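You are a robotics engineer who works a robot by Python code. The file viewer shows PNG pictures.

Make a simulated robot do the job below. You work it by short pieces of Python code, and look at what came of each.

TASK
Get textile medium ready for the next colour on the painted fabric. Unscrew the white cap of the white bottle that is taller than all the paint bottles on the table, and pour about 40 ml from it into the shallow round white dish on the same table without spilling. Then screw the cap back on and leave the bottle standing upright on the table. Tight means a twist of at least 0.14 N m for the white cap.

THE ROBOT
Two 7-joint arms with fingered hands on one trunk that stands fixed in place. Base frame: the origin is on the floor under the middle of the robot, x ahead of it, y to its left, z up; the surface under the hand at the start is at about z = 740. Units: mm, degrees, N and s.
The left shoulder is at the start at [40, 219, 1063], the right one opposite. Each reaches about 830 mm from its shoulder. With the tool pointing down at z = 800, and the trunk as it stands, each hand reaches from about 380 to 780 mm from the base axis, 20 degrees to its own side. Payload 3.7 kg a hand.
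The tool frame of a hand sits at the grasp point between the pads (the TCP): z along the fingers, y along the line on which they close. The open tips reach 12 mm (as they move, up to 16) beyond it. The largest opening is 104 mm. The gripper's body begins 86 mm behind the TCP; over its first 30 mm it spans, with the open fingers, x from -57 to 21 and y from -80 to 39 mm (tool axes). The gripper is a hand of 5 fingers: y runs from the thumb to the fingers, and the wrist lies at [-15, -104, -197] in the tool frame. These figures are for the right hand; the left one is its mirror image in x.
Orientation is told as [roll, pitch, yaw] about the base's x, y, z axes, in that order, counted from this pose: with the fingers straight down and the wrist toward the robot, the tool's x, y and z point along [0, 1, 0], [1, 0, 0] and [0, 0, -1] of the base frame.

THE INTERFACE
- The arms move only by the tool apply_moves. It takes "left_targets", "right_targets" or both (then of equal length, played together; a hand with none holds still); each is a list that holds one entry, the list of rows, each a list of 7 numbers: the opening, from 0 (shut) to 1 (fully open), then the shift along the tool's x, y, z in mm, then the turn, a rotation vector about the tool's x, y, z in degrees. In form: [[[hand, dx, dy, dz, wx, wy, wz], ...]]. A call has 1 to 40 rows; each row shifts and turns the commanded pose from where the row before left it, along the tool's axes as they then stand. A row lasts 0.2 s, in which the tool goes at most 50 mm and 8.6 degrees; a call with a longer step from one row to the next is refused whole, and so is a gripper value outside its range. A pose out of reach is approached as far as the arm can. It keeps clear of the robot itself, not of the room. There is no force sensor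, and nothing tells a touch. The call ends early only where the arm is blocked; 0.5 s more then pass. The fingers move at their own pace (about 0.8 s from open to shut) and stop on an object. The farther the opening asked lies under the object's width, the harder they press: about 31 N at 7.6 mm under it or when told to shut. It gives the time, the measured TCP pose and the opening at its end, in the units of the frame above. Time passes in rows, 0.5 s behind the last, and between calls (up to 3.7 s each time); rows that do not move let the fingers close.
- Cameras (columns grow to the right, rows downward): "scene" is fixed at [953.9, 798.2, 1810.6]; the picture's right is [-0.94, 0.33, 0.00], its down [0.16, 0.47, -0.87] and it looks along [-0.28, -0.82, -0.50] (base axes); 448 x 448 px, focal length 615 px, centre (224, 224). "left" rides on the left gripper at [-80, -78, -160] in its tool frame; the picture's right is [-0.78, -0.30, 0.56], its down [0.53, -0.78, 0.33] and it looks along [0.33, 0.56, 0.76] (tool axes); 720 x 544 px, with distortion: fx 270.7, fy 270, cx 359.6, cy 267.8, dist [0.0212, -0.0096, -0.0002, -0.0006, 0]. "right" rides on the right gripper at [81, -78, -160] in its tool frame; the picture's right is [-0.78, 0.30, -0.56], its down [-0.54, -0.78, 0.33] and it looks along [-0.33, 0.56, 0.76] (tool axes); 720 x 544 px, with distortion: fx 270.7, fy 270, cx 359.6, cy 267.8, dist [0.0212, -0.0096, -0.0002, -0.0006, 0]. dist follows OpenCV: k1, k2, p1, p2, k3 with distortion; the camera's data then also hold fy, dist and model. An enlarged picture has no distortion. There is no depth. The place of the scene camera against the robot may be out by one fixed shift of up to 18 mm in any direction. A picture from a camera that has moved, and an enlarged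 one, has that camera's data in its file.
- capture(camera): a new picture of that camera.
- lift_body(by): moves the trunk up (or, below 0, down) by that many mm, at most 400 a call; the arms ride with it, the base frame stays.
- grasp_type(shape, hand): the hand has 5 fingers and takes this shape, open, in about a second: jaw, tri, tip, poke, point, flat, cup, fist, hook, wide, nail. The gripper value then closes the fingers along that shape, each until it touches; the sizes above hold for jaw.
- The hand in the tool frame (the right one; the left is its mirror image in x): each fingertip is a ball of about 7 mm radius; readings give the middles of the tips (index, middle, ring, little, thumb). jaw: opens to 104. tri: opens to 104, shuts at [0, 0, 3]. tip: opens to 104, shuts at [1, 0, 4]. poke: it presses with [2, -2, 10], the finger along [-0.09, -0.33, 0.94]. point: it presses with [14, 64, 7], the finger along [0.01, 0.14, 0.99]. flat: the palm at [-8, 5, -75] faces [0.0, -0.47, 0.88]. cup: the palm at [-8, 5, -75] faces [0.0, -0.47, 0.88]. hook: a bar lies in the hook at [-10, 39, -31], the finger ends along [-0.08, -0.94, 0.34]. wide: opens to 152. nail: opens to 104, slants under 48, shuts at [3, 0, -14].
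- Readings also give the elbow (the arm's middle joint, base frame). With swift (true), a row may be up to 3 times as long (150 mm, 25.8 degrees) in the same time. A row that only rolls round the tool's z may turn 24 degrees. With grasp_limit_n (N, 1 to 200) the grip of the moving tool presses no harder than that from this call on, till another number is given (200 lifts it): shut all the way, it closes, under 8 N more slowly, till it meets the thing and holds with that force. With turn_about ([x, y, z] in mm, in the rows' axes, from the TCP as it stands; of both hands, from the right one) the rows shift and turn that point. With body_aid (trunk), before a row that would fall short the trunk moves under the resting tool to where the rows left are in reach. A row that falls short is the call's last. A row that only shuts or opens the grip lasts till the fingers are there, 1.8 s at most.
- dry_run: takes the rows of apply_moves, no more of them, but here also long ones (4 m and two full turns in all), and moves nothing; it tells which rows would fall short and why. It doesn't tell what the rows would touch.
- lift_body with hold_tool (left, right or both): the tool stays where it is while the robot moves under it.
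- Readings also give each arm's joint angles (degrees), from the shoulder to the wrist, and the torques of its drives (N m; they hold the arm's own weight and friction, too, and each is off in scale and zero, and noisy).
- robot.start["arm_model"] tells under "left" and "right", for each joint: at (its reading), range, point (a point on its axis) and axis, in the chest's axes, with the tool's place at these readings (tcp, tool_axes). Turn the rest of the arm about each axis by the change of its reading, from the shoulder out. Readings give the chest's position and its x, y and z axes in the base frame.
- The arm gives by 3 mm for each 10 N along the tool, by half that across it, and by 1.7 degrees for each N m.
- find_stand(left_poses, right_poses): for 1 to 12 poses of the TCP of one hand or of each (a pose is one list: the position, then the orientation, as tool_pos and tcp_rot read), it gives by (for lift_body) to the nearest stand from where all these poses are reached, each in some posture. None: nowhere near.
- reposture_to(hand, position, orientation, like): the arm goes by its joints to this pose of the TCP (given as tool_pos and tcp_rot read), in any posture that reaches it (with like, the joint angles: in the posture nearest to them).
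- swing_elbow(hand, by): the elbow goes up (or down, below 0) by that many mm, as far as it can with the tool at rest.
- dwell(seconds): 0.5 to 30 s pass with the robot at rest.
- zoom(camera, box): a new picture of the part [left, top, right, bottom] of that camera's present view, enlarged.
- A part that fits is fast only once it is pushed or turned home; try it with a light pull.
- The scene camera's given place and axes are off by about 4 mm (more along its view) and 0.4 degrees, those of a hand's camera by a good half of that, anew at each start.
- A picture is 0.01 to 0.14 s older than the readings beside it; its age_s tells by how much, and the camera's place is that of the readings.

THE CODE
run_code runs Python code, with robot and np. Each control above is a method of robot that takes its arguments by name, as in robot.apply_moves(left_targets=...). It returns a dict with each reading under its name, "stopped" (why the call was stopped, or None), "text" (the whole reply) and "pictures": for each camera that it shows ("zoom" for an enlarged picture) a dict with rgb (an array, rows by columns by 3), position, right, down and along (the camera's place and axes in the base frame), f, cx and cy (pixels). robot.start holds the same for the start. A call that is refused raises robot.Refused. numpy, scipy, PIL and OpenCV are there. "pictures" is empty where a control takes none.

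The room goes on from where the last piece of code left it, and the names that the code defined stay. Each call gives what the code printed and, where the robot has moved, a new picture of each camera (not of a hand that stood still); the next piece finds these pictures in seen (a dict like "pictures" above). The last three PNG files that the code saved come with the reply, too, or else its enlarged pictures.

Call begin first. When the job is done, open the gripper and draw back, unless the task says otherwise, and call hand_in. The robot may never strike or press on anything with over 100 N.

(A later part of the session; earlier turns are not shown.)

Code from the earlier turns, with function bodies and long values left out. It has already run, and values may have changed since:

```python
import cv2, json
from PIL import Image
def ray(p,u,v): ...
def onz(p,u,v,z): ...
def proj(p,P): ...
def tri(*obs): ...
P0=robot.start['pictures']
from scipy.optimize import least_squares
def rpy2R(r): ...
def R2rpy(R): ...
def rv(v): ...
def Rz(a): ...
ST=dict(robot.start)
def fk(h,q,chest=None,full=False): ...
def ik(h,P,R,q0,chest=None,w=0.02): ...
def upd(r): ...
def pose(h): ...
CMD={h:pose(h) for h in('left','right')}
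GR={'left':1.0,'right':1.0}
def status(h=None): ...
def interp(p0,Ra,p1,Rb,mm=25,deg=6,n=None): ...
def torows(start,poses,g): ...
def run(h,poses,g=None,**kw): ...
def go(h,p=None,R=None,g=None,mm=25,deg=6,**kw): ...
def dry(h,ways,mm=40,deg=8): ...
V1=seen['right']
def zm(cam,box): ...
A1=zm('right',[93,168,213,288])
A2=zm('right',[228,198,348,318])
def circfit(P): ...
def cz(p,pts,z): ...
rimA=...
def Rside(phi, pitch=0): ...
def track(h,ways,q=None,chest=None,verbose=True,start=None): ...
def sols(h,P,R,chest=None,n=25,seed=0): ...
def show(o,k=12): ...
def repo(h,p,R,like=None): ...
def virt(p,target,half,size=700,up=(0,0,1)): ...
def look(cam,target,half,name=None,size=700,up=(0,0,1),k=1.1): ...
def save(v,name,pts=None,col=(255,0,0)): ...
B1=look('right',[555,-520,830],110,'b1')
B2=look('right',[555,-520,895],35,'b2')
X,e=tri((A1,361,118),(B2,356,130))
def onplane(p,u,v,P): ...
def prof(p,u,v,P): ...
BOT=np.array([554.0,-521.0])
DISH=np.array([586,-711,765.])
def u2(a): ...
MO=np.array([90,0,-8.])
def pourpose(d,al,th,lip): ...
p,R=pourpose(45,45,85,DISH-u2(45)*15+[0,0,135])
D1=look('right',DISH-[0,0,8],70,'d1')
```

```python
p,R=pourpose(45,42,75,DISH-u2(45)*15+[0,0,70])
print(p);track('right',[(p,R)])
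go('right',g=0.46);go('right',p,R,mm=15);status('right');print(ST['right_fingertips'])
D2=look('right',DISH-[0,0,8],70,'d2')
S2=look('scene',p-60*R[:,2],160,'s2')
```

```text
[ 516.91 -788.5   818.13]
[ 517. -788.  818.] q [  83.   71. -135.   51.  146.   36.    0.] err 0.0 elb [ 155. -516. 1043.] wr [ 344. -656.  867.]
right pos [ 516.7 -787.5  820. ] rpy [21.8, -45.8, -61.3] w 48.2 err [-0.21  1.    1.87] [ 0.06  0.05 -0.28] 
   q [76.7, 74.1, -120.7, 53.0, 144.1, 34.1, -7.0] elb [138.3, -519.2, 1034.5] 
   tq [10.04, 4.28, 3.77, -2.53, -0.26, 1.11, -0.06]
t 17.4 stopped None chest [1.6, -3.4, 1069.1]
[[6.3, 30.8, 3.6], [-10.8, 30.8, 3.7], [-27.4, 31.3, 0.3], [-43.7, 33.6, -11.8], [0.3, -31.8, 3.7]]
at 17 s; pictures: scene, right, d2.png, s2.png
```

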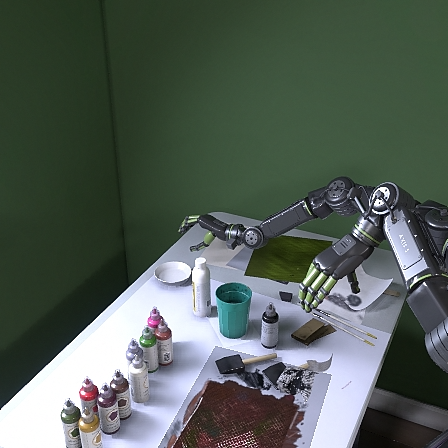

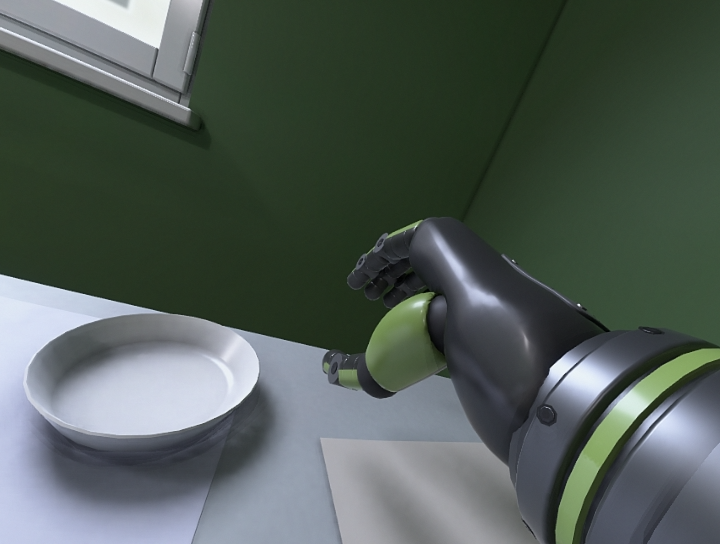

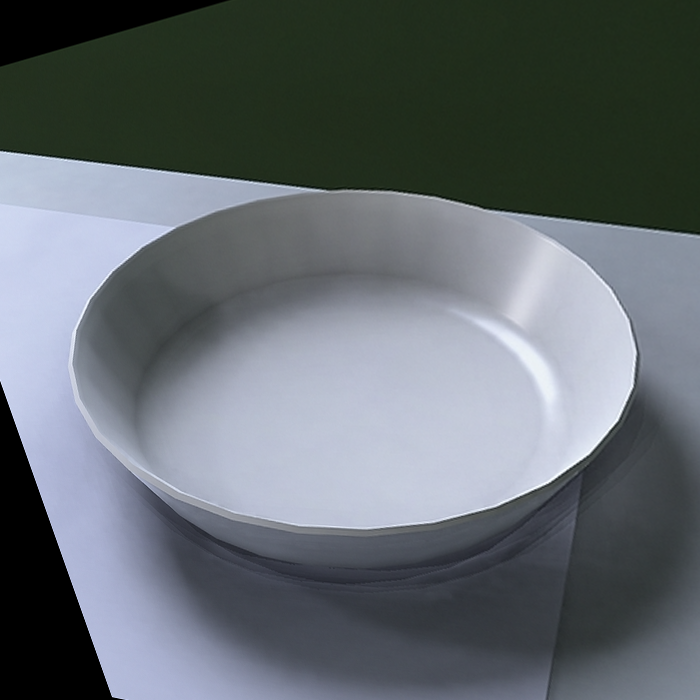

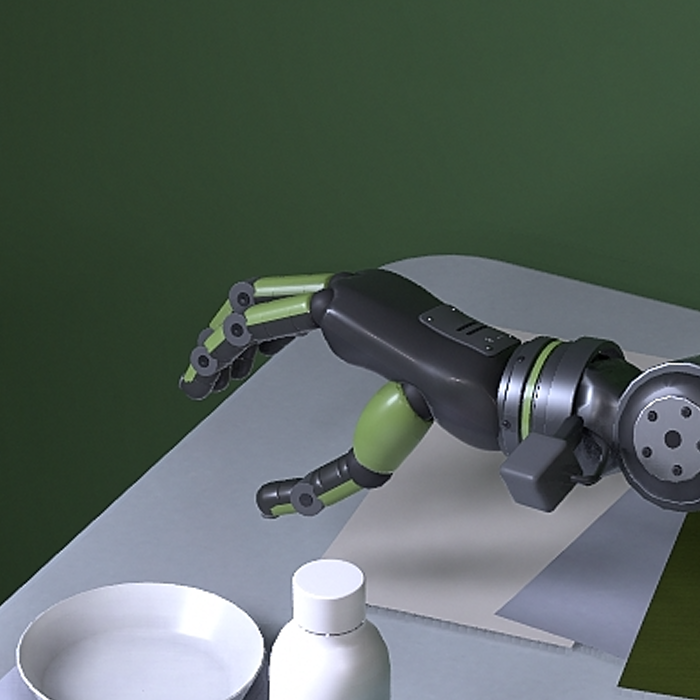

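```python
rim1=[(79,302),(96,265),(160,198),(240,155),(335,139),(430,148),(520,182),(580,233),(620,298),(632,352),(630,400),(612,448),(580,489),(500,544),(440,564),(374,573),(305,572),(243,557),(190,531)]
rim2=[(71,367),(75,332),(110,274),(175,227),(250,202),(340,190),(420,195),(500,214),(560,243),(610,288),(637,352),(636,388),(622,421),(594,456),(550,486),(497,508),(437,522),(371,529),(305,527),(240,516),(182,494),(130,467),(82,404)]
fl1=[(134,400),(145,345),(180,295),(230,255),(290,232),(360,225),(420,236),(470,258)]
fl2=[(136,420),(145,380),(180,330),(230,296),(290,277),(360,272),(420,281)]
for zz in(760,762,764,766,768):print(zz,cz(A2,rimA,zz),cz(D1,rim1,zz),cz(D2,rim2,zz),sep='\n    ')
def fitcirc3(obs,x0):
    def f(x): return np.concatenate([[np.linalg.norm(onz(p,u,v,x[2])[:2]-x[:2])-x[3] for u,v in pts] for p,pts in obs])
    s=least_squares(f,x0);return s.x,np.std(s.fun)
print(fitcirc3([(A2,rimA),(D1,rim1),(D2,rim2)],[586,-711,765,55]))
print(fitcirc3([(D1,fl1),(D2,fl2)],[586,-711,745,42]))
print('paper corner',tri((D1,612,226),(A2,523,301)))
```

```text
760
    (array([ 587.21, -712.42]), np.float64(55.842780225363526), np.float64(0.3330205978436703))
    (array([ 588.44, -713.13]), np.float64(55.694374186801504), np.float64(0.3754000344378048))
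    (array([ 589.25, -714.1 ]), np.float64(55.98612270062661), np.float64(0.23712696711315934))
762
    (array([ 586.29, -711.68]), np.float64(55.588429142571655), np.float64(0.33150376524133834))
    (array([ 587.06, -712.2 ]), np.float64(55.14457779799326), np.float64(0.3716942098135118))
    (array([ 586.91, -712.64]), np.float64(55.098158819559224), np.float64(0.2333660318694816))
764
    (array([ 585.36, -710.95]), np.float64(55.33407805979396), np.float64(0.3299869326390039))
    (array([ 585.68, -711.26]), np.float64(54.59478140917606), np.float64(0.3679883851892567))
    (array([ 584.56, -711.18]), np.float64(54.210194938506525), np.float64(0.22960509662581804))
766
    (array([ 584.43, -710.22]), np.float64(55.07972697701056), np.float64(0.3284701000366577))
    (array([ 584.3 , -710.33]), np.float64(54.04498502036471), np.float64(0.36428256056497876))
    (array([ 582.22, -709.73]), np.float64(53.322231057447425), np.float64(0.2258441613821644))
768
    (array([ 583.5 , -709.48]), np.float64(54.825375894222965), np.float64(0.326953267434318))
    (array([ 582.92, -709.39]), np.float64(53.495188631549624), np.float64(0.3605767359407358))
    (array([ 579.87, -708.27]), np.float64(52.434267176391025), np.float64(0.22208322613849843))
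(array([ 586.43, -711.96,  762.5 ,   55.07]), np.float64(0.5055185501256327))
(array([ 587.78, -711.8 ,  745.73,   43.55]), np.float64(0.4280547653182301))
paper corner (array([ 594.3 , -791.04,  739.29]), [0.2, 0.2])
at 17 s; pictures: none, as the robot has not moved
```

```python
DISH=np.array([586.4,-712,762.5])
Rg=Rside(40);G=np.r_[BOT,830]+3*Rg[:,2]
ways=[([480,-720,880],Rside(5)),(G-100*Rg[:,2]+[0,0,20],Rg),(G-65*Rg[:,2],Rg),(G,Rg)]
track('right',ways)
go('right',*ways[0],g=0.74);go('right',*ways[1]);go('right',*ways[2],mm=15);status('right')
B3=look('right',np.r_[BOT,850],110,'b3')
S3=look('scene',np.r_[BOT,850]+[-60,-30,0],200,'s3')
```

```text
[ 480 -720  880] q [  72.   87. -115.   72.  122.   42.   77.] err 0.0 elb [  71. -536. 1052.] wr [ 274. -633.  865.]
[ 480. -583.  850.] q [  70.   85. -120.   70.   77.   52.  112.] err 0.0 elb [  81. -534. 1045.] wr [ 261. -630.  835.]
[ 507. -561.  830.] q [  67.   79. -120.   69.   82.   53.  107.] err 0.0 elb [ 108. -529. 1032.] wr [ 288. -608.  815.]
[ 556. -519.  830.] q [  69.   74. -117.   70.   89.   47.  100.] err 0.0 elb [ 137. -519. 1024.] wr [ 338. -566.  815.]
right pos [ 508.  -562.1  830.1] rpy [90.1, 0.2, -50.3] w 77.7 err [ 1.49 -1.25  0.1 ] [ 0.22  0.05 -0.3 ] 
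   q [63.6, 80.7, -112.9, 70.2, 80.2, 50.1, 107.3] elb [101.4, -530.4, 1028.4] 
   tq [7.87, 7.52, 5.17, -1.02, 0.11, 1.05, -0.07]
t 24.7 stopped None chest [1.2, -3.7, 1065.5]
at 25 s; pictures: scene, right, b3.png, s3.png
```

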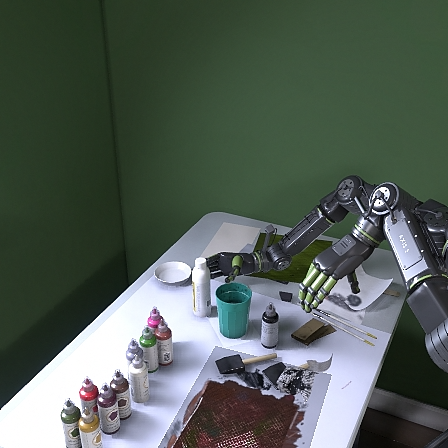

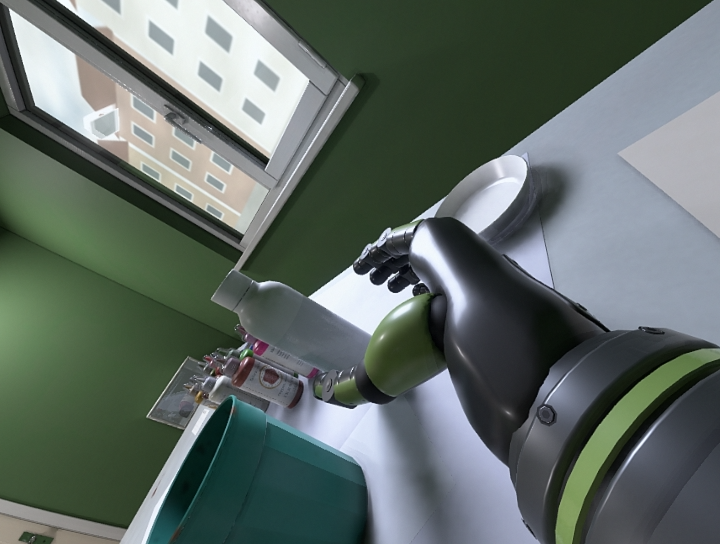

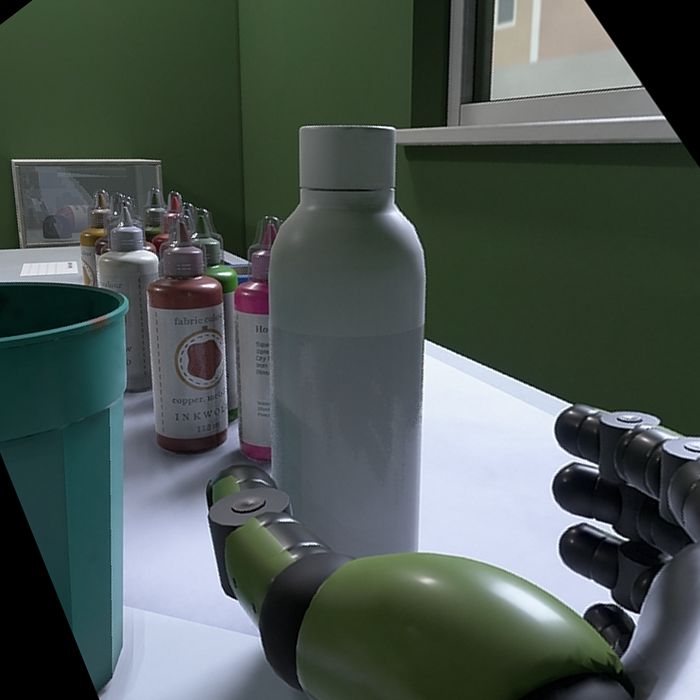

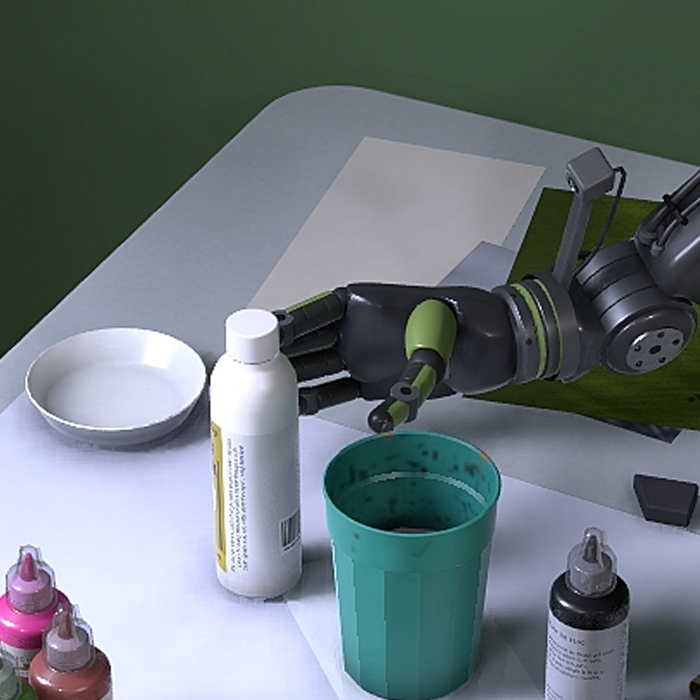

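```python
go('right',G,Rg,mm=10);status('right')
B4=look('right',np.r_[BOT,850],110,'b4')
S4=look('scene',np.r_[BOT,850]+[-20,-10,0],140,'s4')
```

```text
right pos [ 557.1 -518.8  830.9] rpy [90.0, 0.2, -50.2] w 77.7 err [0.8  0.27 0.9 ] [ 0.15  0.13 -0.2 ] 
   q [68.7, 74.9, -114.7, 71.7, 87.8, 45.4, 99.2] elb [130.9, -522.7, 1019.2] 
   tq [9.32, 5.53, 4.99, -1.3, 0.01, 1.1, -0.01]
t 26.7 stopped None chest [1.3, -3.0, 1064.0]
at 27 s; pictures: scene, right, b4.png, s4.png
```

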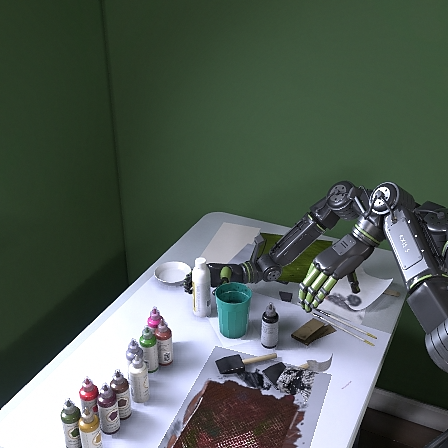

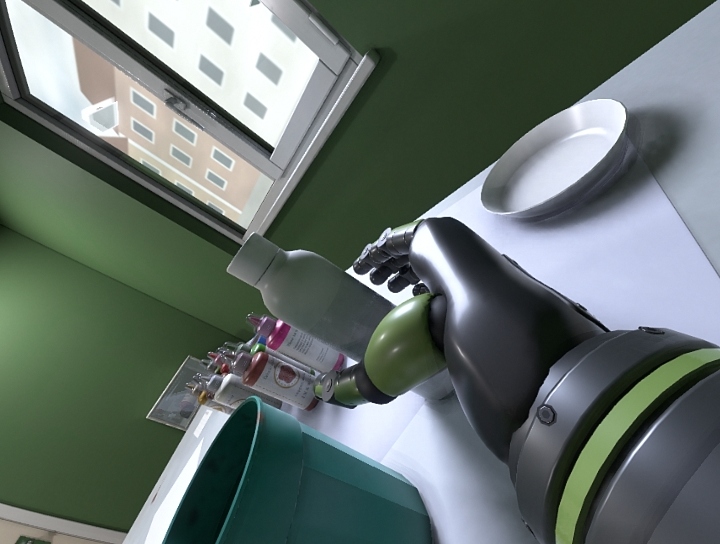

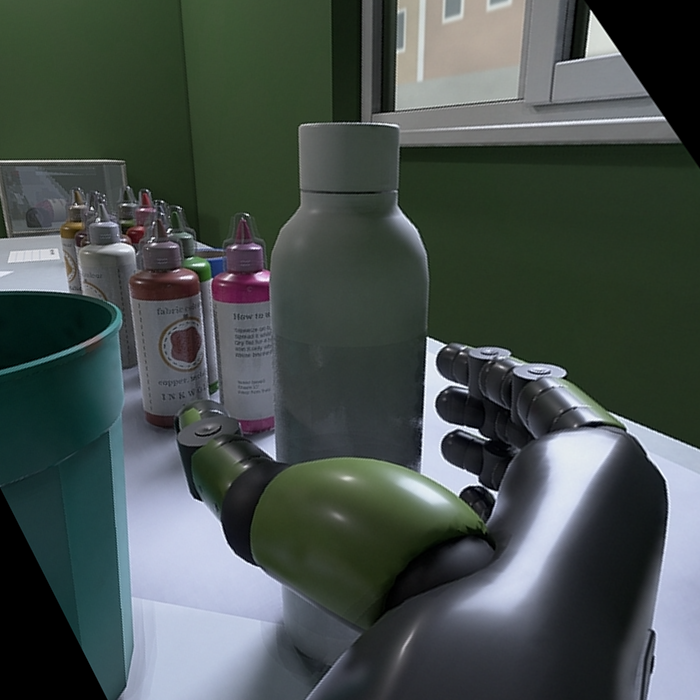

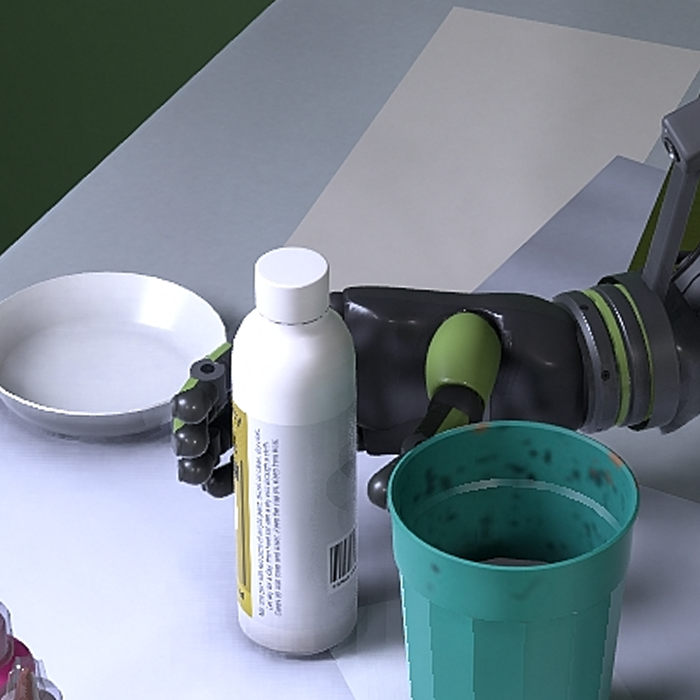

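```python
def grip(h,gs,**kw):
    if not hasattr(gs,'__len__'): gs=[gs]
    r=upd(robot.apply_moves(**{h+'_targets':[[[float(g),0,0,0,0,0,0] for g in gs]]},**kw));GR[h]=float(gs[-1])
    print(h,'w',ST[h+'_grip_width'],ST[h+'_fingertips'],r['stopped']);return r
grip('right',[0.62,0.55,0.5,0.45,0.4,0.3,0.2,0.2]);status('right')
B5=look('right',np.r_[BOT,850],110,'b5')
S5=look('scene',np.r_[BOT,850]+[-20,-10,0],140,'s5')
```

```text
right w 37.1 [[6.2, 28.9, 3.8], [-10.8, 27.9, 3.5], [-27.1, 28.6, 0.4], [-42.9, 28.4, -12.7], [1.3, -24.9, 3.5]] None
right pos [ 557.6 -519.5  829.8] rpy [90.1, 0.0, -50.0] w 37.1 err [ 1.3  -0.43 -0.2 ] [ 0.06 -0.08  0.  ] 
   q [68.5, 74.8, -114.6, 71.7, 87.9, 45.7, 98.9] elb [130.9, -522.7, 1019.2] 
   tq [8.03, 5.52, 4.33, -0.49, -0.07, 0.83, 0.0]
t 29.7 stopped None chest [1.4, -3.0, 1064.0]
at 30 s; pictures: scene, right, b5.png, s5.png
```

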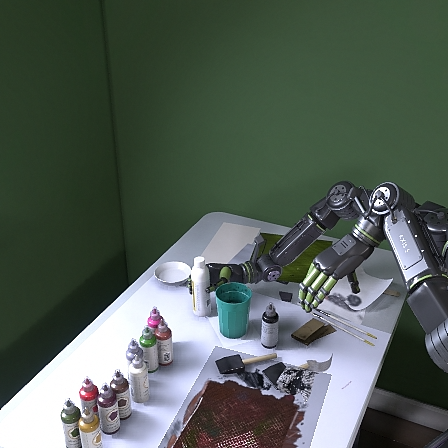

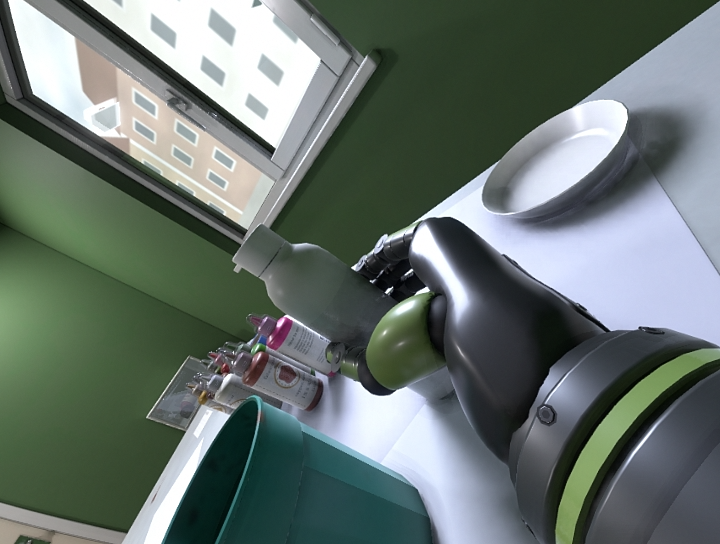

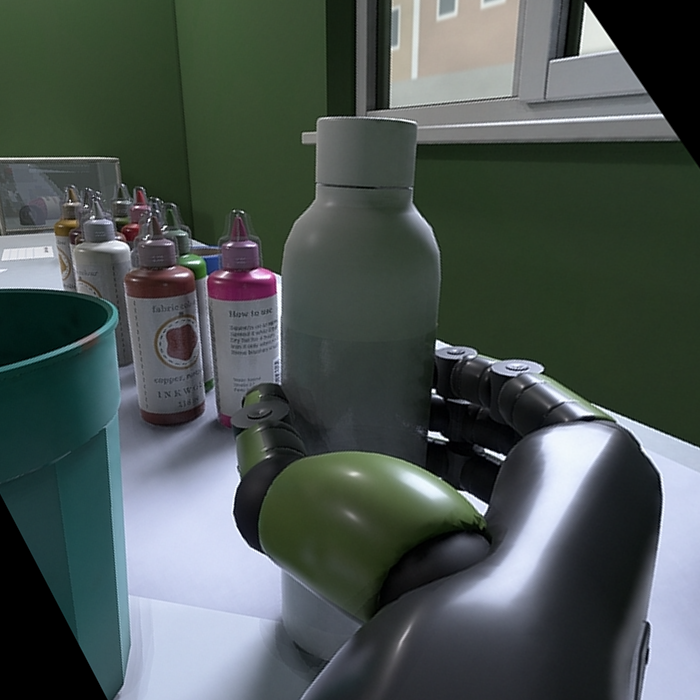

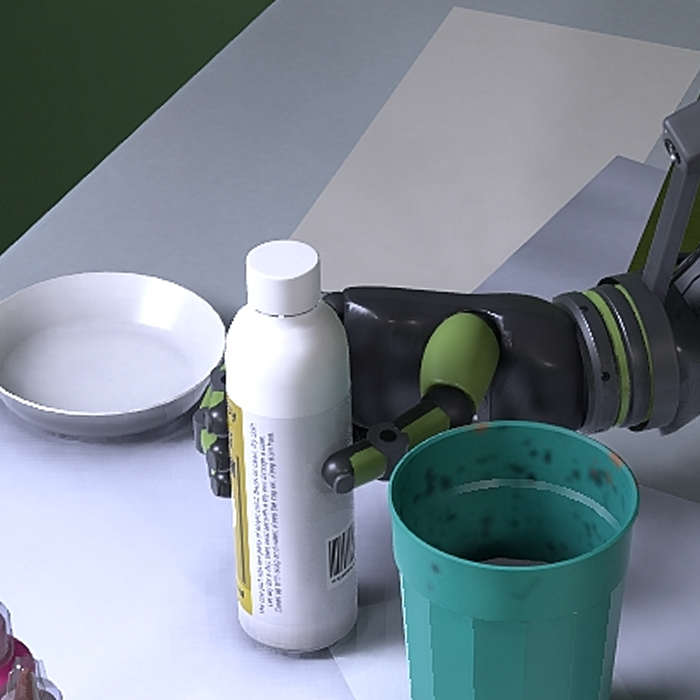

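```python
for F in(20,12,6):
    r=grip('right',[0.2,0.2,0.2],grasp_limit_n=F)
print(r['text'])
B6=look('right',np.r_[BOT,850],110,'b6')
```

```text
right w 38.8 [[6.2, 28.9, 3.8], [-11.5, 28.2, 3.8], [-27.9, 29.4, 0.4], [-42.9, 28.4, -12.7], [1.4, -25.5, 3.1]] None
right w 40.7 [[5.7, 28.2, 3.9], [-11.5, 28.2, 3.8], [-28.3, 29.0, 0.7], [-42.9, 28.4, -12.7], [-0.3, -26.7, 3.0]] None
right w 41.6 [[5.7, 28.2, 3.9], [-11.5, 28.2, 3.8], [-27.3, 29.8, 1.3], [-42.9, 28.4, -12.7], [-0.6, -28.3, 2.5]] None
time: 32.9
left_tool_pos: [418.9, -85.2, 1071.9]
left_tcp_rot: [0.2, 0.1, -0.1]
left_grip_width: 103.8
left_shape: jaw
left_fingertips: [[-6.0, 58.1, 3.4], [10.4, 59.4, 3.8], [28.1, 60.2, 0.2], [42.4, 57.6, -18.9], [0.2, -59.3, 2.6]]
left_joint angles: [107.1, 1.0, -68.2, 94.2, 70.2, -111.6, 85.5]
left_joint torques: [13.2, 1.92, 6.68, -0.29, -0.59, 0.15, -0.05]
left_elbow: [343.5, 205.0, 1165.1]
right_tool_pos: [557.3, -519.3, 829.5]
right_tcp_rot: [90.1, 0.1, -50.1]
right_grip_width: 41.6
right_shape: jaw
right_fingertips: [[5.7, 28.2, 3.9], [-11.5, 28.2, 3.8], [-27.3, 29.8, 1.3], [-42.9, 28.4, -12.7], [-0.6, -28.3, 2.5]]
right_joint angles: [68.6, 74.9, -114.7, 71.8, 87.9, 45.4, 99.0]
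right_joint torques: [8.74, 5.56, 4.25, -0.98, 0.04, 0.8, -0.08]
right_elbow: [130.9, -522.7, 1019.2]
right joints allow a turn about the tool's z of: [30.0, -50.0]
trunk travel left (down, up): [-300.0, 171.0]
chest position: [1.3, -2.8, 1064.0]
chest axes: [[1.0, 0.0, -0.0012], [0.0, 1.0, 0.0025], [0.0012, -0.0025, 1.0]]
at 33 s; pictures: scene, right, b6.png
```

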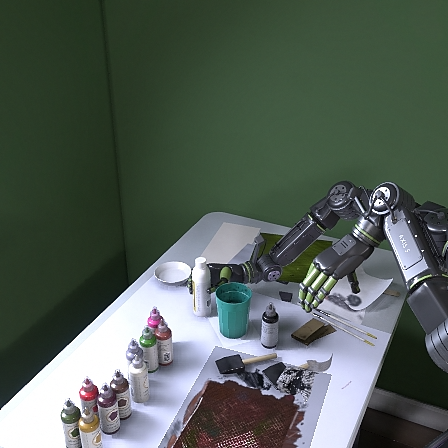

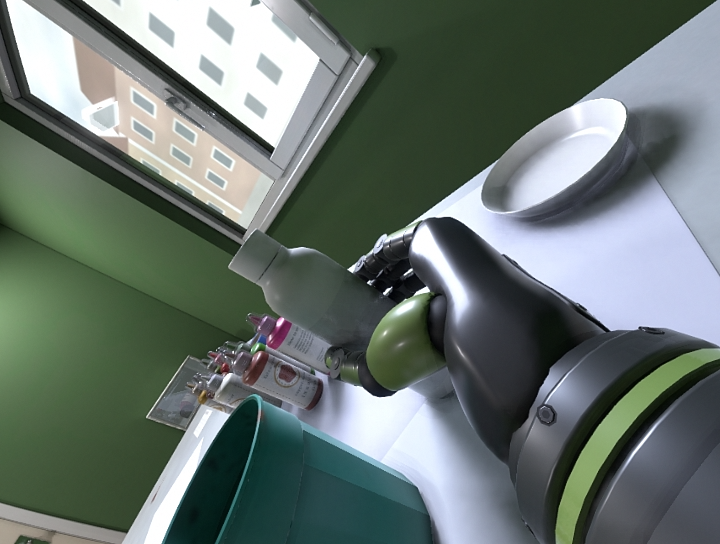

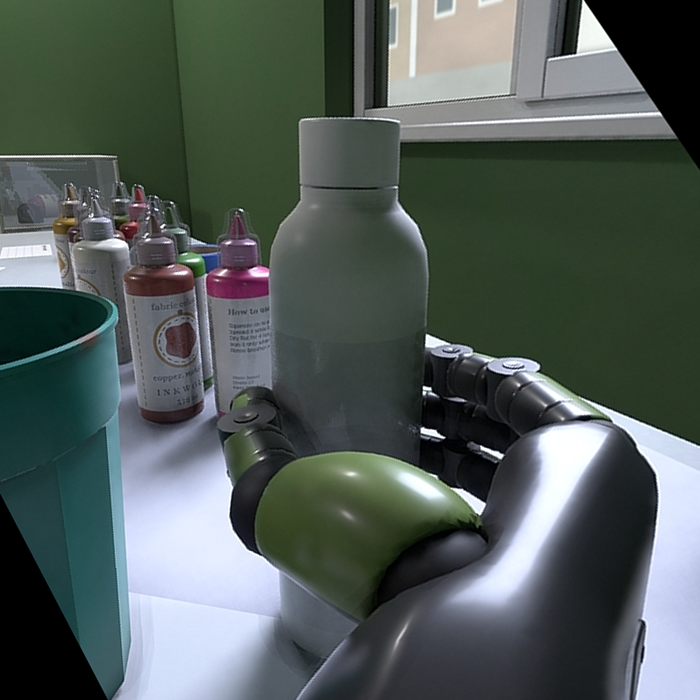

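```python
grip('right',[0.1,0.1,0.1],grasp_limit_n=25)
GRASP=(pose('right')[0].copy(),CMD['right'][1].copy())
go('right',G+[0,0,20],mm=7);status('right')
def inhand(name,half=60,x=60,size=700):
    p,R=pose('right');return look('right',p+R@np.array([x,0,-5]),half,name,size,up=R[:,0])
H1=inhand('h1')
go('right',G+[0,0,170],mm=20);status('right')
H2=inhand('h2')
```

```text
right w 37.8 [[5.7, 28.2, 3.9], [-10.7, 28.4, 3.9], [-27.6, 28.7, 0.6], [-43.0, 27.3, -11.1], [1.1, -25.9, 3.0]] None
right pos [ 556.9 -519.3  849.9] rpy [90.0, 0.2, -50.1] w 37.8 err [ 0.6  -0.23 -0.1 ] [ 0.15  0.13 -0.1 ] 
   q [70.9, 77.8, -113.3, 75.2, 86.6, 42.0, 98.4] elb [118.8, -524.0, 1031.5] 
   tq [10.82, 5.24, 6.46, -0.5, 0.04, 1.5, 0.04]
t 34.8 stopped None chest [1.5, -3.2, 1064.0]
right pos [ 556.4 -518.6  999.9] rpy [90.0, 0.2, -50.1] w 37.5 err [ 0.1   0.47 -0.1 ] [ 0.15  0.13 -0.1 ] 
   q [84.3, 91.1, -98.6, 89.9, 73.9, 14.7, 105.7] elb [54.2, -539.6, 1057.6] 
   tq [9.05, 1.89, 8.4, 0.15, 0.13, 1.54, -0.03]
t 36.8 stopped None chest [1.2, -3.1, 1064.0]
at 37 s; pictures: scene, right, h1.png, h2.png
```

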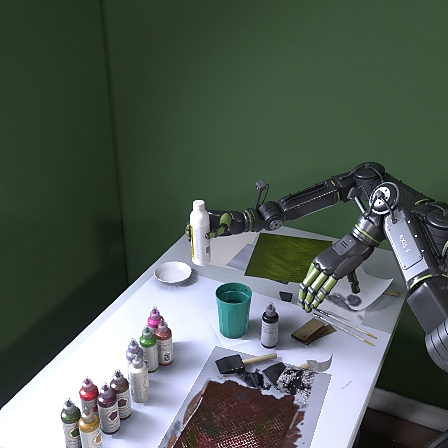

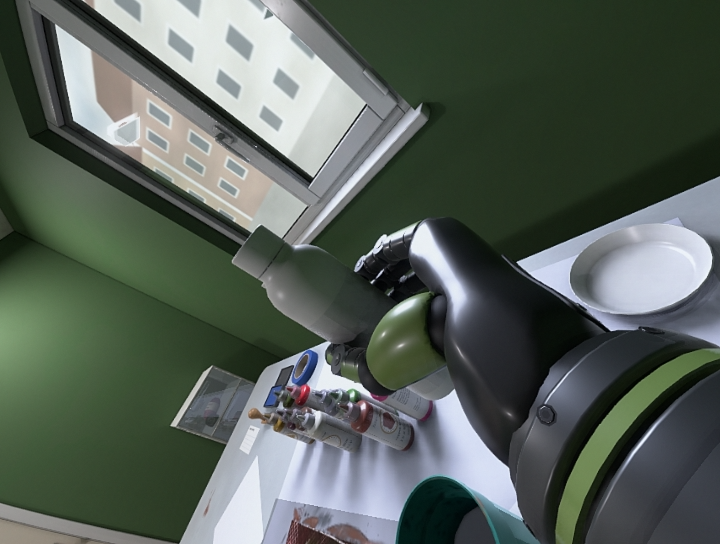

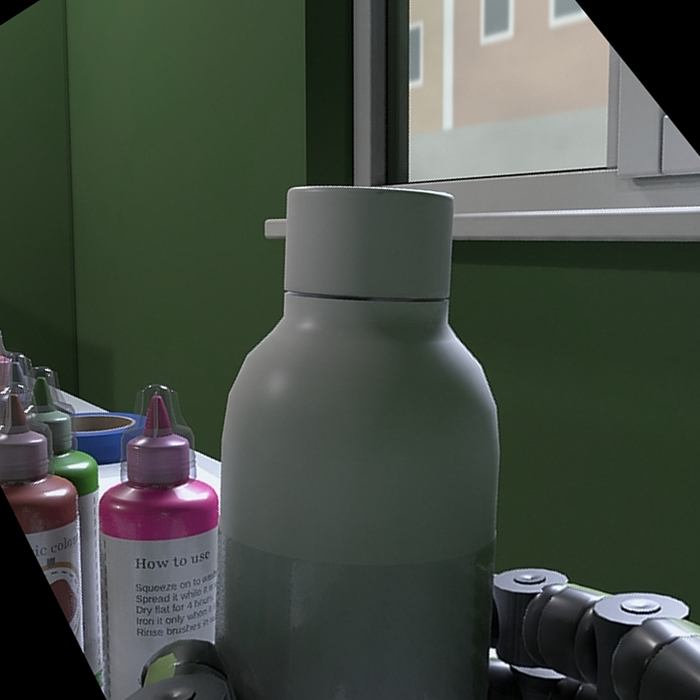

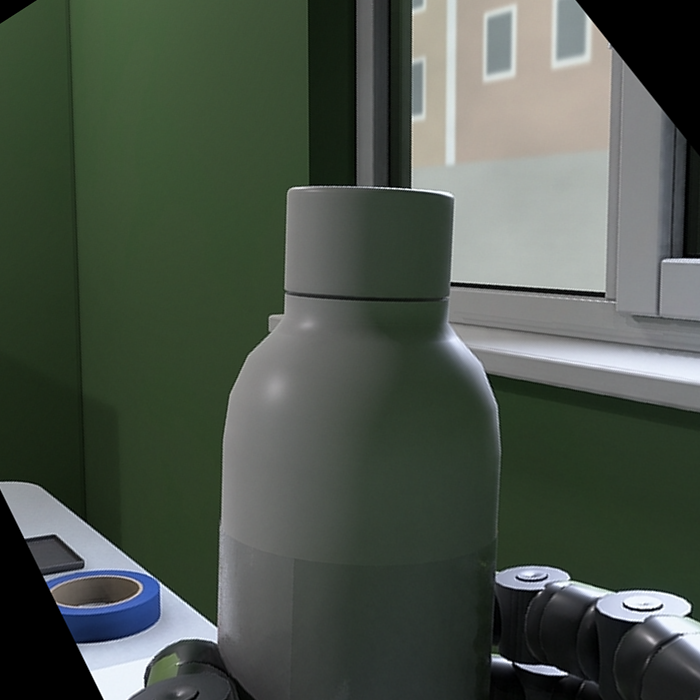

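```python
def topmap(p,z=741,xr=(100,900),yr=(-800,200),s=1.0):
    xs=np.arange(xr[1],xr[0],-1/s);ys=np.arange(yr[1],yr[0],-1/s)
    Y,X=np.meshgrid(ys,xs);P=np.c_[X.ravel(),Y.ravel(),np.full(X.size,z)]
    m=proj(p,P).reshape(*X.shape,2).astype(np.float32)
    c=(P-p['position']);c/=np.linalg.norm(c,axis=1)[:,None];m[(c@p['along']<0.45).reshape(X.shape)]=-5
    im=cv2.remap(np.ascontiguousarray(p['rgb']),m[...,0],m[...,1],cv2.INTER_LINEAR)
    for x in range(xr[0],xr[1],100):
        r=int((xr[1]-x)*s);cv2.line(im,(0,r),(im.shape[1],r),(255,255,0),1);cv2.putText(im,str(x),(2,r-3),0,.45,(255,0,0))
    for y in range(yr[0],yr[1],100):
        c=int((yr[1]-y)*s);cv2.line(im,(c,0),(c,im.shape[0]),(255,255,0),1);cv2.putText(im,str(y),(c+2,12),0,.45,(255,0,0))
    return im
Image.fromarray(topmap(P0['right'])).save('map.png')
for W in([350,-130,908],[400,-60,950]):
    print(W)
    ways=[(W,rpy2R([0,0,y])) for y in(0,-30,-60,-90,-120,-150,-180)]
    track('left',ways)
    track('left',[(W,rpy2R([0,0,y])) for y in(0,20,40)])
```

```text
[350, -130, 908]
[ 350 -130  908] q [  92.   -8.  -84.  108.   59. -109.  108.] err 0.0 elb [ 352.  157. 1080.] wr [ 246. -115. 1105.]
[ 350 -130  908] q [ 92.   3. -83. 114.  58. -90.  80.] err 0.0 elb [ 358.  213. 1075.] wr [ 267.  -65. 1105.]
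[ 350 -130  908] q [ 89.  10. -81. 113.  67. -72.  45.] err 0.0 elb [ 357.  254. 1060.] wr [ 311.  -32. 1105.]
[ 350 -130  908] q [ 84.  11. -77. 104.  86. -66.   2.] err 0.0 elb [ 355.  260. 1038.] wr [ 365.  -26. 1105.]
[ 350 -130  908] q [ 81.   5. -72.  90. 103. -78. -37.] err 0.0 elb [ 356.  228. 1022.] wr [ 415.  -47. 1105.]
[ 350 -130  908] q [ 82.  -4. -71.  73. 112. -95. -69.] err 0.0 elb [ 353.  175. 1026.] wr [ 448.  -91. 1105.]
[ 350 -130  908] q [  85.  -15.  -72.   58.  113. -112.  -97.] err 0.0 elb [ 342.  119. 1042.] wr [ 454. -145. 1105.]
[ 350 -130  908] q [  92.   -8.  -84.  108.   59. -109.  108.] err 0.0 elb [ 352.  157. 1080.] wr [ 246. -115. 1105.]
[ 350 -130  908] q [  97.  -13.  -87.   99.   68. -114.  127.] err 0.0 elb [ 342.  126. 1104.] wr [ 247. -152. 1105.]
[ 350 -130  908] q [ 104.  -19.  -93.   90.   82. -114.  144.] err 0.0 elb [ 327.   99. 1135.] wr [ 260. -186. 1105.]
[400, -60, 950]
[400 -60 950] q [  94.    7.  -78.  112.   62. -108.   97.] err 0.0 elb [ 357.  237. 1093.] wr [ 296.  -45. 1147.]
[400 -60 950] q [ 92.  16. -75. 116.  64. -89.  67.] err 0.0 elb [ 351.  288. 1077.] wr [ 317.    5. 1147.]
[400 -60 950] q [ 87.  21. -71. 112.  76. -76.  30.] err 0.0 elb [ 343.  316. 1055.] wr [ 361.   38. 1147.]
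[400 -60 950] q [ 83.  19. -66. 101.  94. -76. -10.] err 0.0 elb [ 345.  306. 1035.] wr [ 415.   44. 1147.]
[400 -60 950] q [ 82.  12. -63.  86. 107. -89. -45.] err 0.0 elb [ 353.  267. 1029.] wr [ 465.   23. 1147.]
[400 -60 950] q [  84.    2.  -63.   70.  113. -106.  -74.] err 0.0 elb [ 358.  213. 1040.] wr [ 498.  -21. 1147.]
[400 -60 950] q [  96.   -5.  -82.   57.  126. -114. -107.] err 0.0 elb [ 353.  172. 1098.] wr [ 504.  -75. 1147.]
[400 -60 950] q [  94.    7.  -78.  112.   62. -108.   97.] err 0.0 elb [ 357.  237. 1093.] wr [ 296.  -45. 1147.]
[400 -60 950] q [ 100.    1.  -83.  105.   69. -114.  117.] err 0.0 elb [ 353.  205. 1120.] wr [ 297.  -82. 1147.]
[400 -60 950] q [ 108.   -4.  -91.   96.   82. -114.  135.] err 0.0 elb [ 341.  176. 1160.] wr [ 310. -116. 1147.]
at 37 s; pictures: map.png
```

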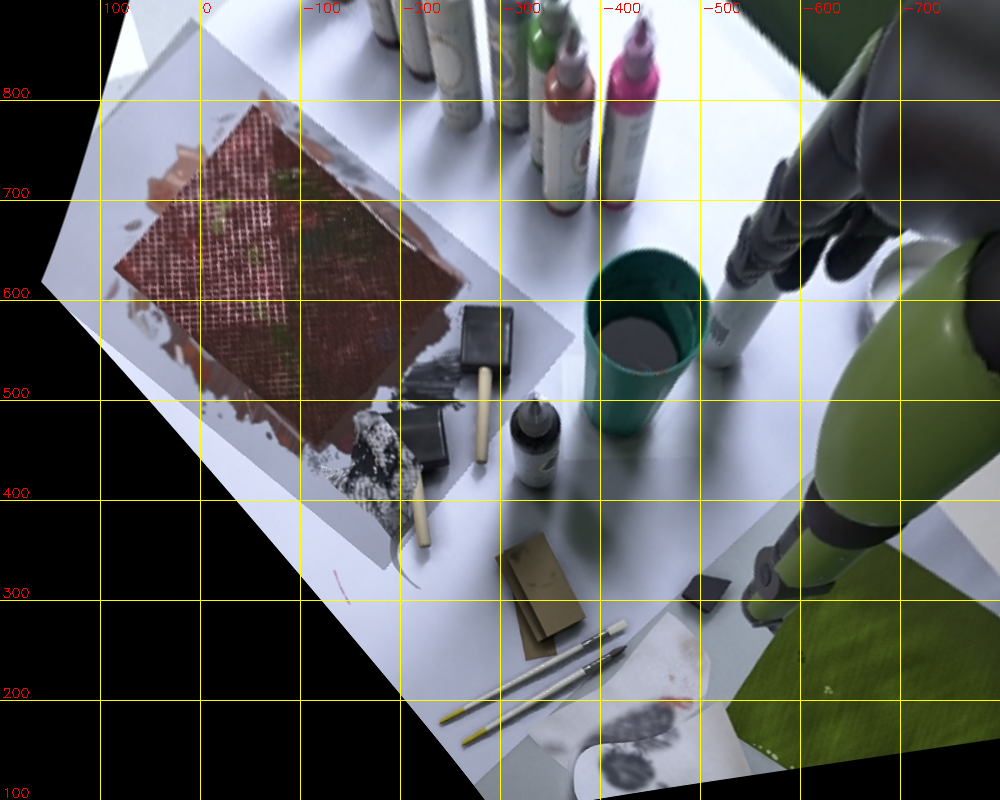

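```python
WK=np.array([345,-115.])
RW=Rside(72)
go('left',[400,90,1060],rpy2R([0,0,-60]),mm=35,deg=8);status('left')
ways=[([440,-400,990],Rside(45)),([350,-200,975],Rside(65)),(np.r_[WK,930],RW),(np.r_[WK,842],RW)]
track('right',ways);r=dry('right',ways)
```

```text
left pos [ 397.8   90.8 1059.2] rpy [0.1, -0.3, -59.9] w 103.8 err [-2.2  0.8 -0.8] [-0.21 -0.24  0.1 ] 
   q [92.9, 41.9, -53.1, 112.4, 98.8, -88.4, 14.1] elb [285.8, 422.5, 1086.1] 
   tq [11.33, 0.25, 6.12, -0.04, 0.01, 0.87, -0.03]
t 39.4 stopped None chest [1.2, -0.8, 1059.6]
[ 440 -400  990] q [  81.  109. -102.  124.  105.   20.   67.] err 0.0 elb [ -45. -523. 1071.] wr [ 227. -466.  975.]
[ 350 -200  975] q [  77.  102. -112.  143.   92.   28.   63.] err 18.3 elb [  -9. -531. 1066.] wr [ 190. -353.  945.]
[ 345. -115.  930.] q [  74.   79. -121.  143.  106.   44.   39.] err 18.1 elb [ 110. -526. 1030.] wr [ 197. -278.  900.]
[ 345. -115.  842.] q [  63.   69. -126.  133.  100.   56.   39.] err 0.0 elb [ 148. -509.  994.] wr [ 185. -270.  827.]
right hand would fall short: row 10, 11 (row 10: joint 4 at its end (1 is at the shoulder); short by 19.0 mm and 2.0 degrees; another posture of the arm reaches the last pose; with body_aid the robot looks for a place from which the rows are in reach)
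right fingertips at the last pose, as now bent (base frame): [[374.0, -119.0, 848.0], [373.0, -120.0, 831.0], [373.0, -124.0, 815.0], [368.0, -134.0, 799.0], [322.0, -104.0, 842.0]]
at 39 s; pictures: scene, left
```

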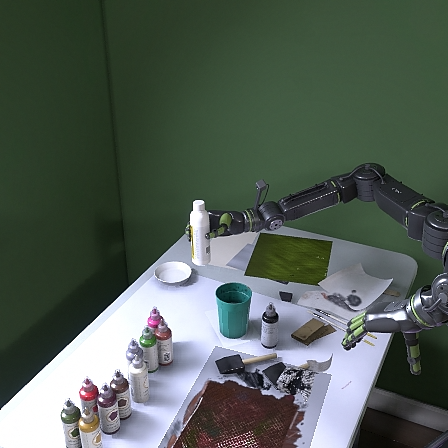

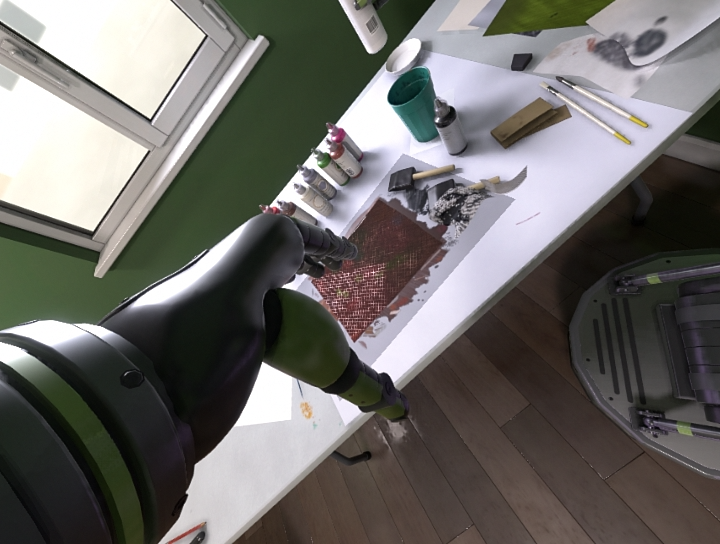

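```python
WK=np.array([375,-100.]);RW=Rside(72);PW=np.r_[WK,860]
ways=[([490,-380,995],Rside(48)),([450,-190,985],Rside(65)),([410,-120,920],RW),(PW,RW)]
track('right',ways);r=dry('right',ways)
if r['text'].startswith('every'):
    cur=CMD['right'];ps=[]
    for p,R in ways: ps+=interp(*cur,np.array(p,float),R,25,5);cur=ps[-1]
    run('right',ps);status()
```

```text
[ 490 -380  995] q [ 81.  99. -99. 118. 113.  18.  62.] err 0.0 elb [  10. -534. 1063.] wr [ 280. -457.  980.]
[ 450 -190  985] q [  78.   86. -100.  135.  133.   27.   33.] err 0.0 elb [  81. -533. 1049.] wr [ 272. -325.  970.]
[ 410 -120  920] q [  67.   75. -106.  136.  119.   38.   35.] err 0.0 elb [ 132. -519. 1018.] wr [ 250. -275.  905.]
[ 375. -100.  860.] q [  57.   69. -111.  133.  108.   49.   34.] err 0.0 elb [ 149. -506.  983.] wr [ 215. -255.  845.]
every row is in reach
right fingertips at the last pose, as now bent (base frame): [[404.0, -105.0, 866.0], [404.0, -106.0, 849.0], [404.0, -109.0, 833.0], [398.0, -120.0, 817.0], [352.0, -89.0, 860.0]]
left pos [ 398.5   90.1 1059.8] rpy [-0.1, 0.0, -59.9] w 103.8 err [-1.5  0.1 -0.2] [-0.05  0.09  0.1 ] 
   q [93.6, 41.3, -53.1, 111.6, 99.3, -89.0, 14.3] elb [288.6, 417.8, 1084.9] 
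   tq [12.21, 0.0, 6.22, -0.3, -0.02, 0.88, 0.0]
right pos [ 376.5 -100.5  859.6] rpy [89.9, 0.1, -18.0] w 38.0 err [ 1.5 -0.5 -0.4] [-0.06  0.13  0.  ] 
   q [63.0, 67.6, -116.5, 133.7, 109.5, 50.7, 34.4] elb [159.0, -506.3, 988.0] 
   tq [8.76, 3.97, 4.96, 4.49, -1.05, 0.83, 0.04]
t 45.1 stopped None chest [0.6, -0.8, 1057.2]
at 45 s; pictures: scene, right
```

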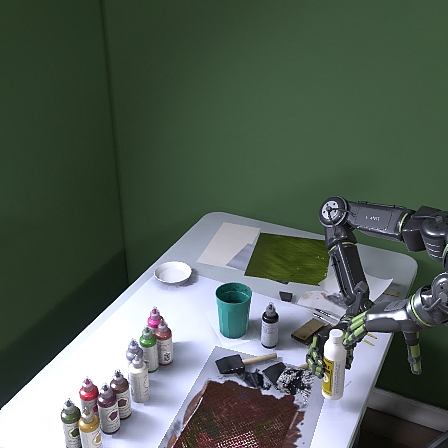

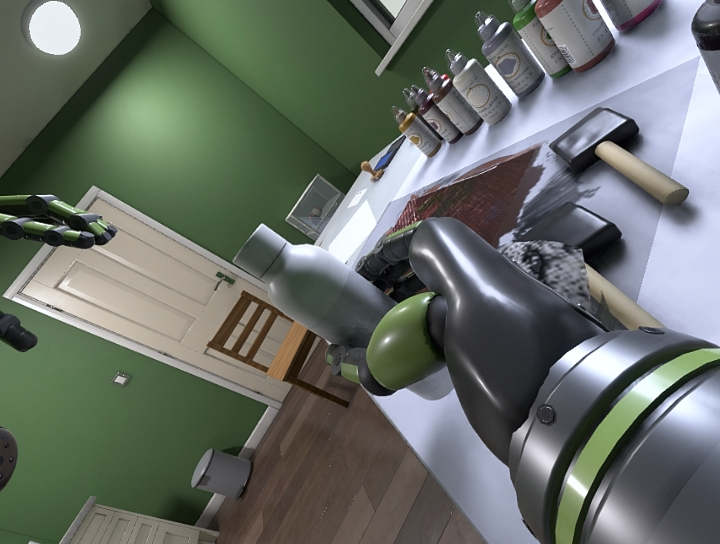

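```python
r=upd(robot.grasp_type(shape='tri',hand='left'));print(ST['left_fingertips'])
go('left',g=0.27);grip('left',[0.27,0.27])
go('left',[385,-40,1000],rpy2R([0,0,-90]),mm=25);status('left')
pr,Rr=pose('right');C0=pr+Rr@np.array([80,3,-6])
L1=look('left',C0-[0,0,60],110,'l1')
H3=inhand('h3')
S6=look('scene',C0+[0,30,30],150,'s6')
```

```text
[[-9.0, 57.6, 2.9], [8.9, 59.5, 4.1], [25.2, -7.0, -52.6], [36.0, -9.4, -57.1], [0.2, -59.3, 2.6]]
left w 27.0 [[-7.4, 20.6, 4.4], [7.3, 20.5, 3.9], [25.2, -8.0, -55.7], [35.6, -8.6, -62.5], [0.0, -21.5, 2.7]] None
left pos [ 383.2  -39.8 1000.7] rpy [-0.2, -0.3, -89.9] w 27.0 err [-1.8  0.2  0.7] [-0.3  0.2  0.1] 
   q [86.4, 20.5, -58.5, 102.7, 98.3, -83.1, -6.6] elb [342.6, 313.2, 1048.1] 
   tq [14.06, 0.61, 6.94, 0.65, 0.25, 0.85, -0.08]
t 51.1 stopped None chest [0.9, -1.6, 1056.9]
at 51 s; pictures: scene, left, l1.png, h3.png, s6.png
```

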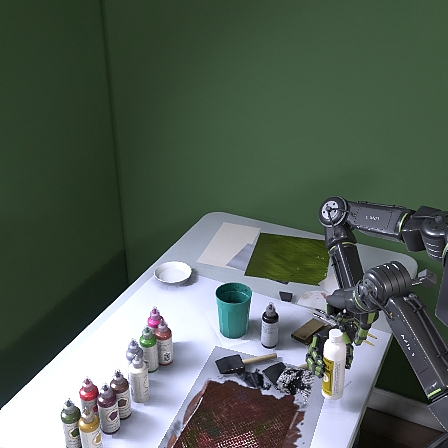

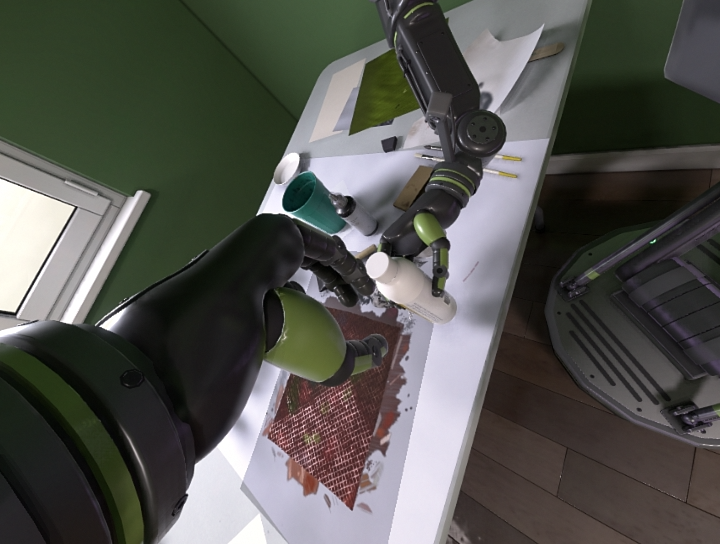

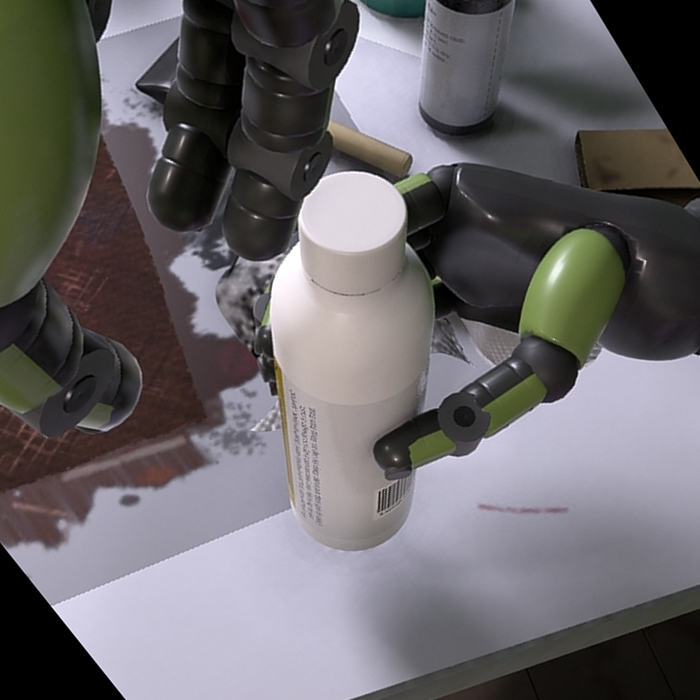

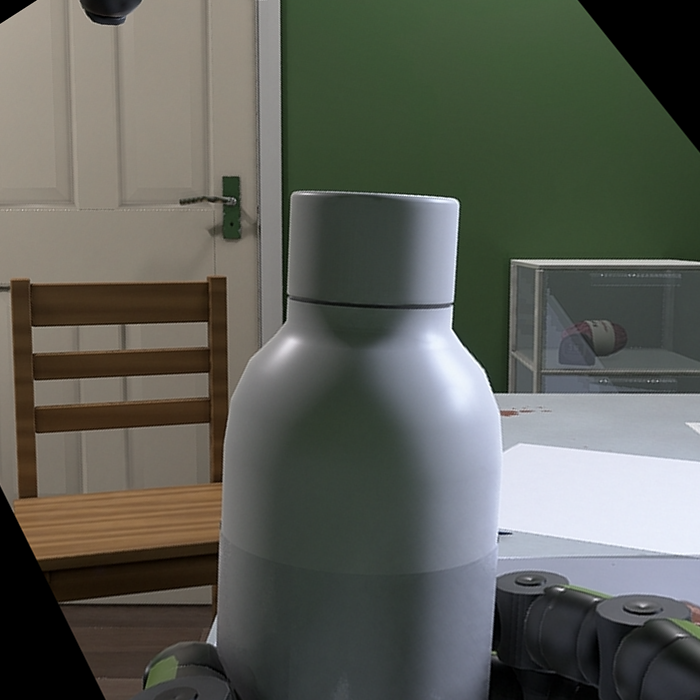

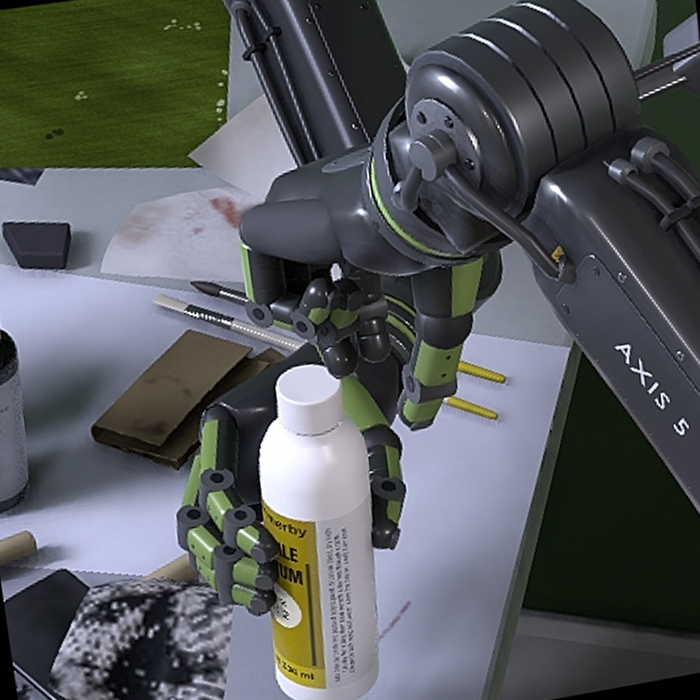

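```python
def axis_from(obs):
    ns=[]
    for p,a,b in obs:
        o,d1=ray(p,*a);o,d2=ray(p,*b);n=np.cross(d1,d2);ns.append(n/np.linalg.norm(n))
    ax=np.linalg.svd(np.array(ns))[2][-1];return ax*np.sign(ax[2])
CT,e=tri((L1,353.5,212),(H3,375,194));print(CT,e)
ax=axis_from([(L1,(353.5,212),(350.5,505)),(H3,(375,194),(355,650))]);print(ax,np.degrees(np.arccos(ax[2])))
pr,Rr=pose('right');print('in hand',Rr.T@(CT-pr),Rr.T@ax)
L2=look('left',CT-[0,0,8],35,'l2');H4=look('right',CT-[0,0,8],35,'h4')
```

```text
[ 377.51 -109.56  946.31] [0.5, 0.5]
[ 0.02 -0.04  1.  ] 2.6115166586340823
in hand [86.7   3.58 -8.04] [ 1.    0.03 -0.04]
at 51 s; pictures: l2.png, h4.png
```

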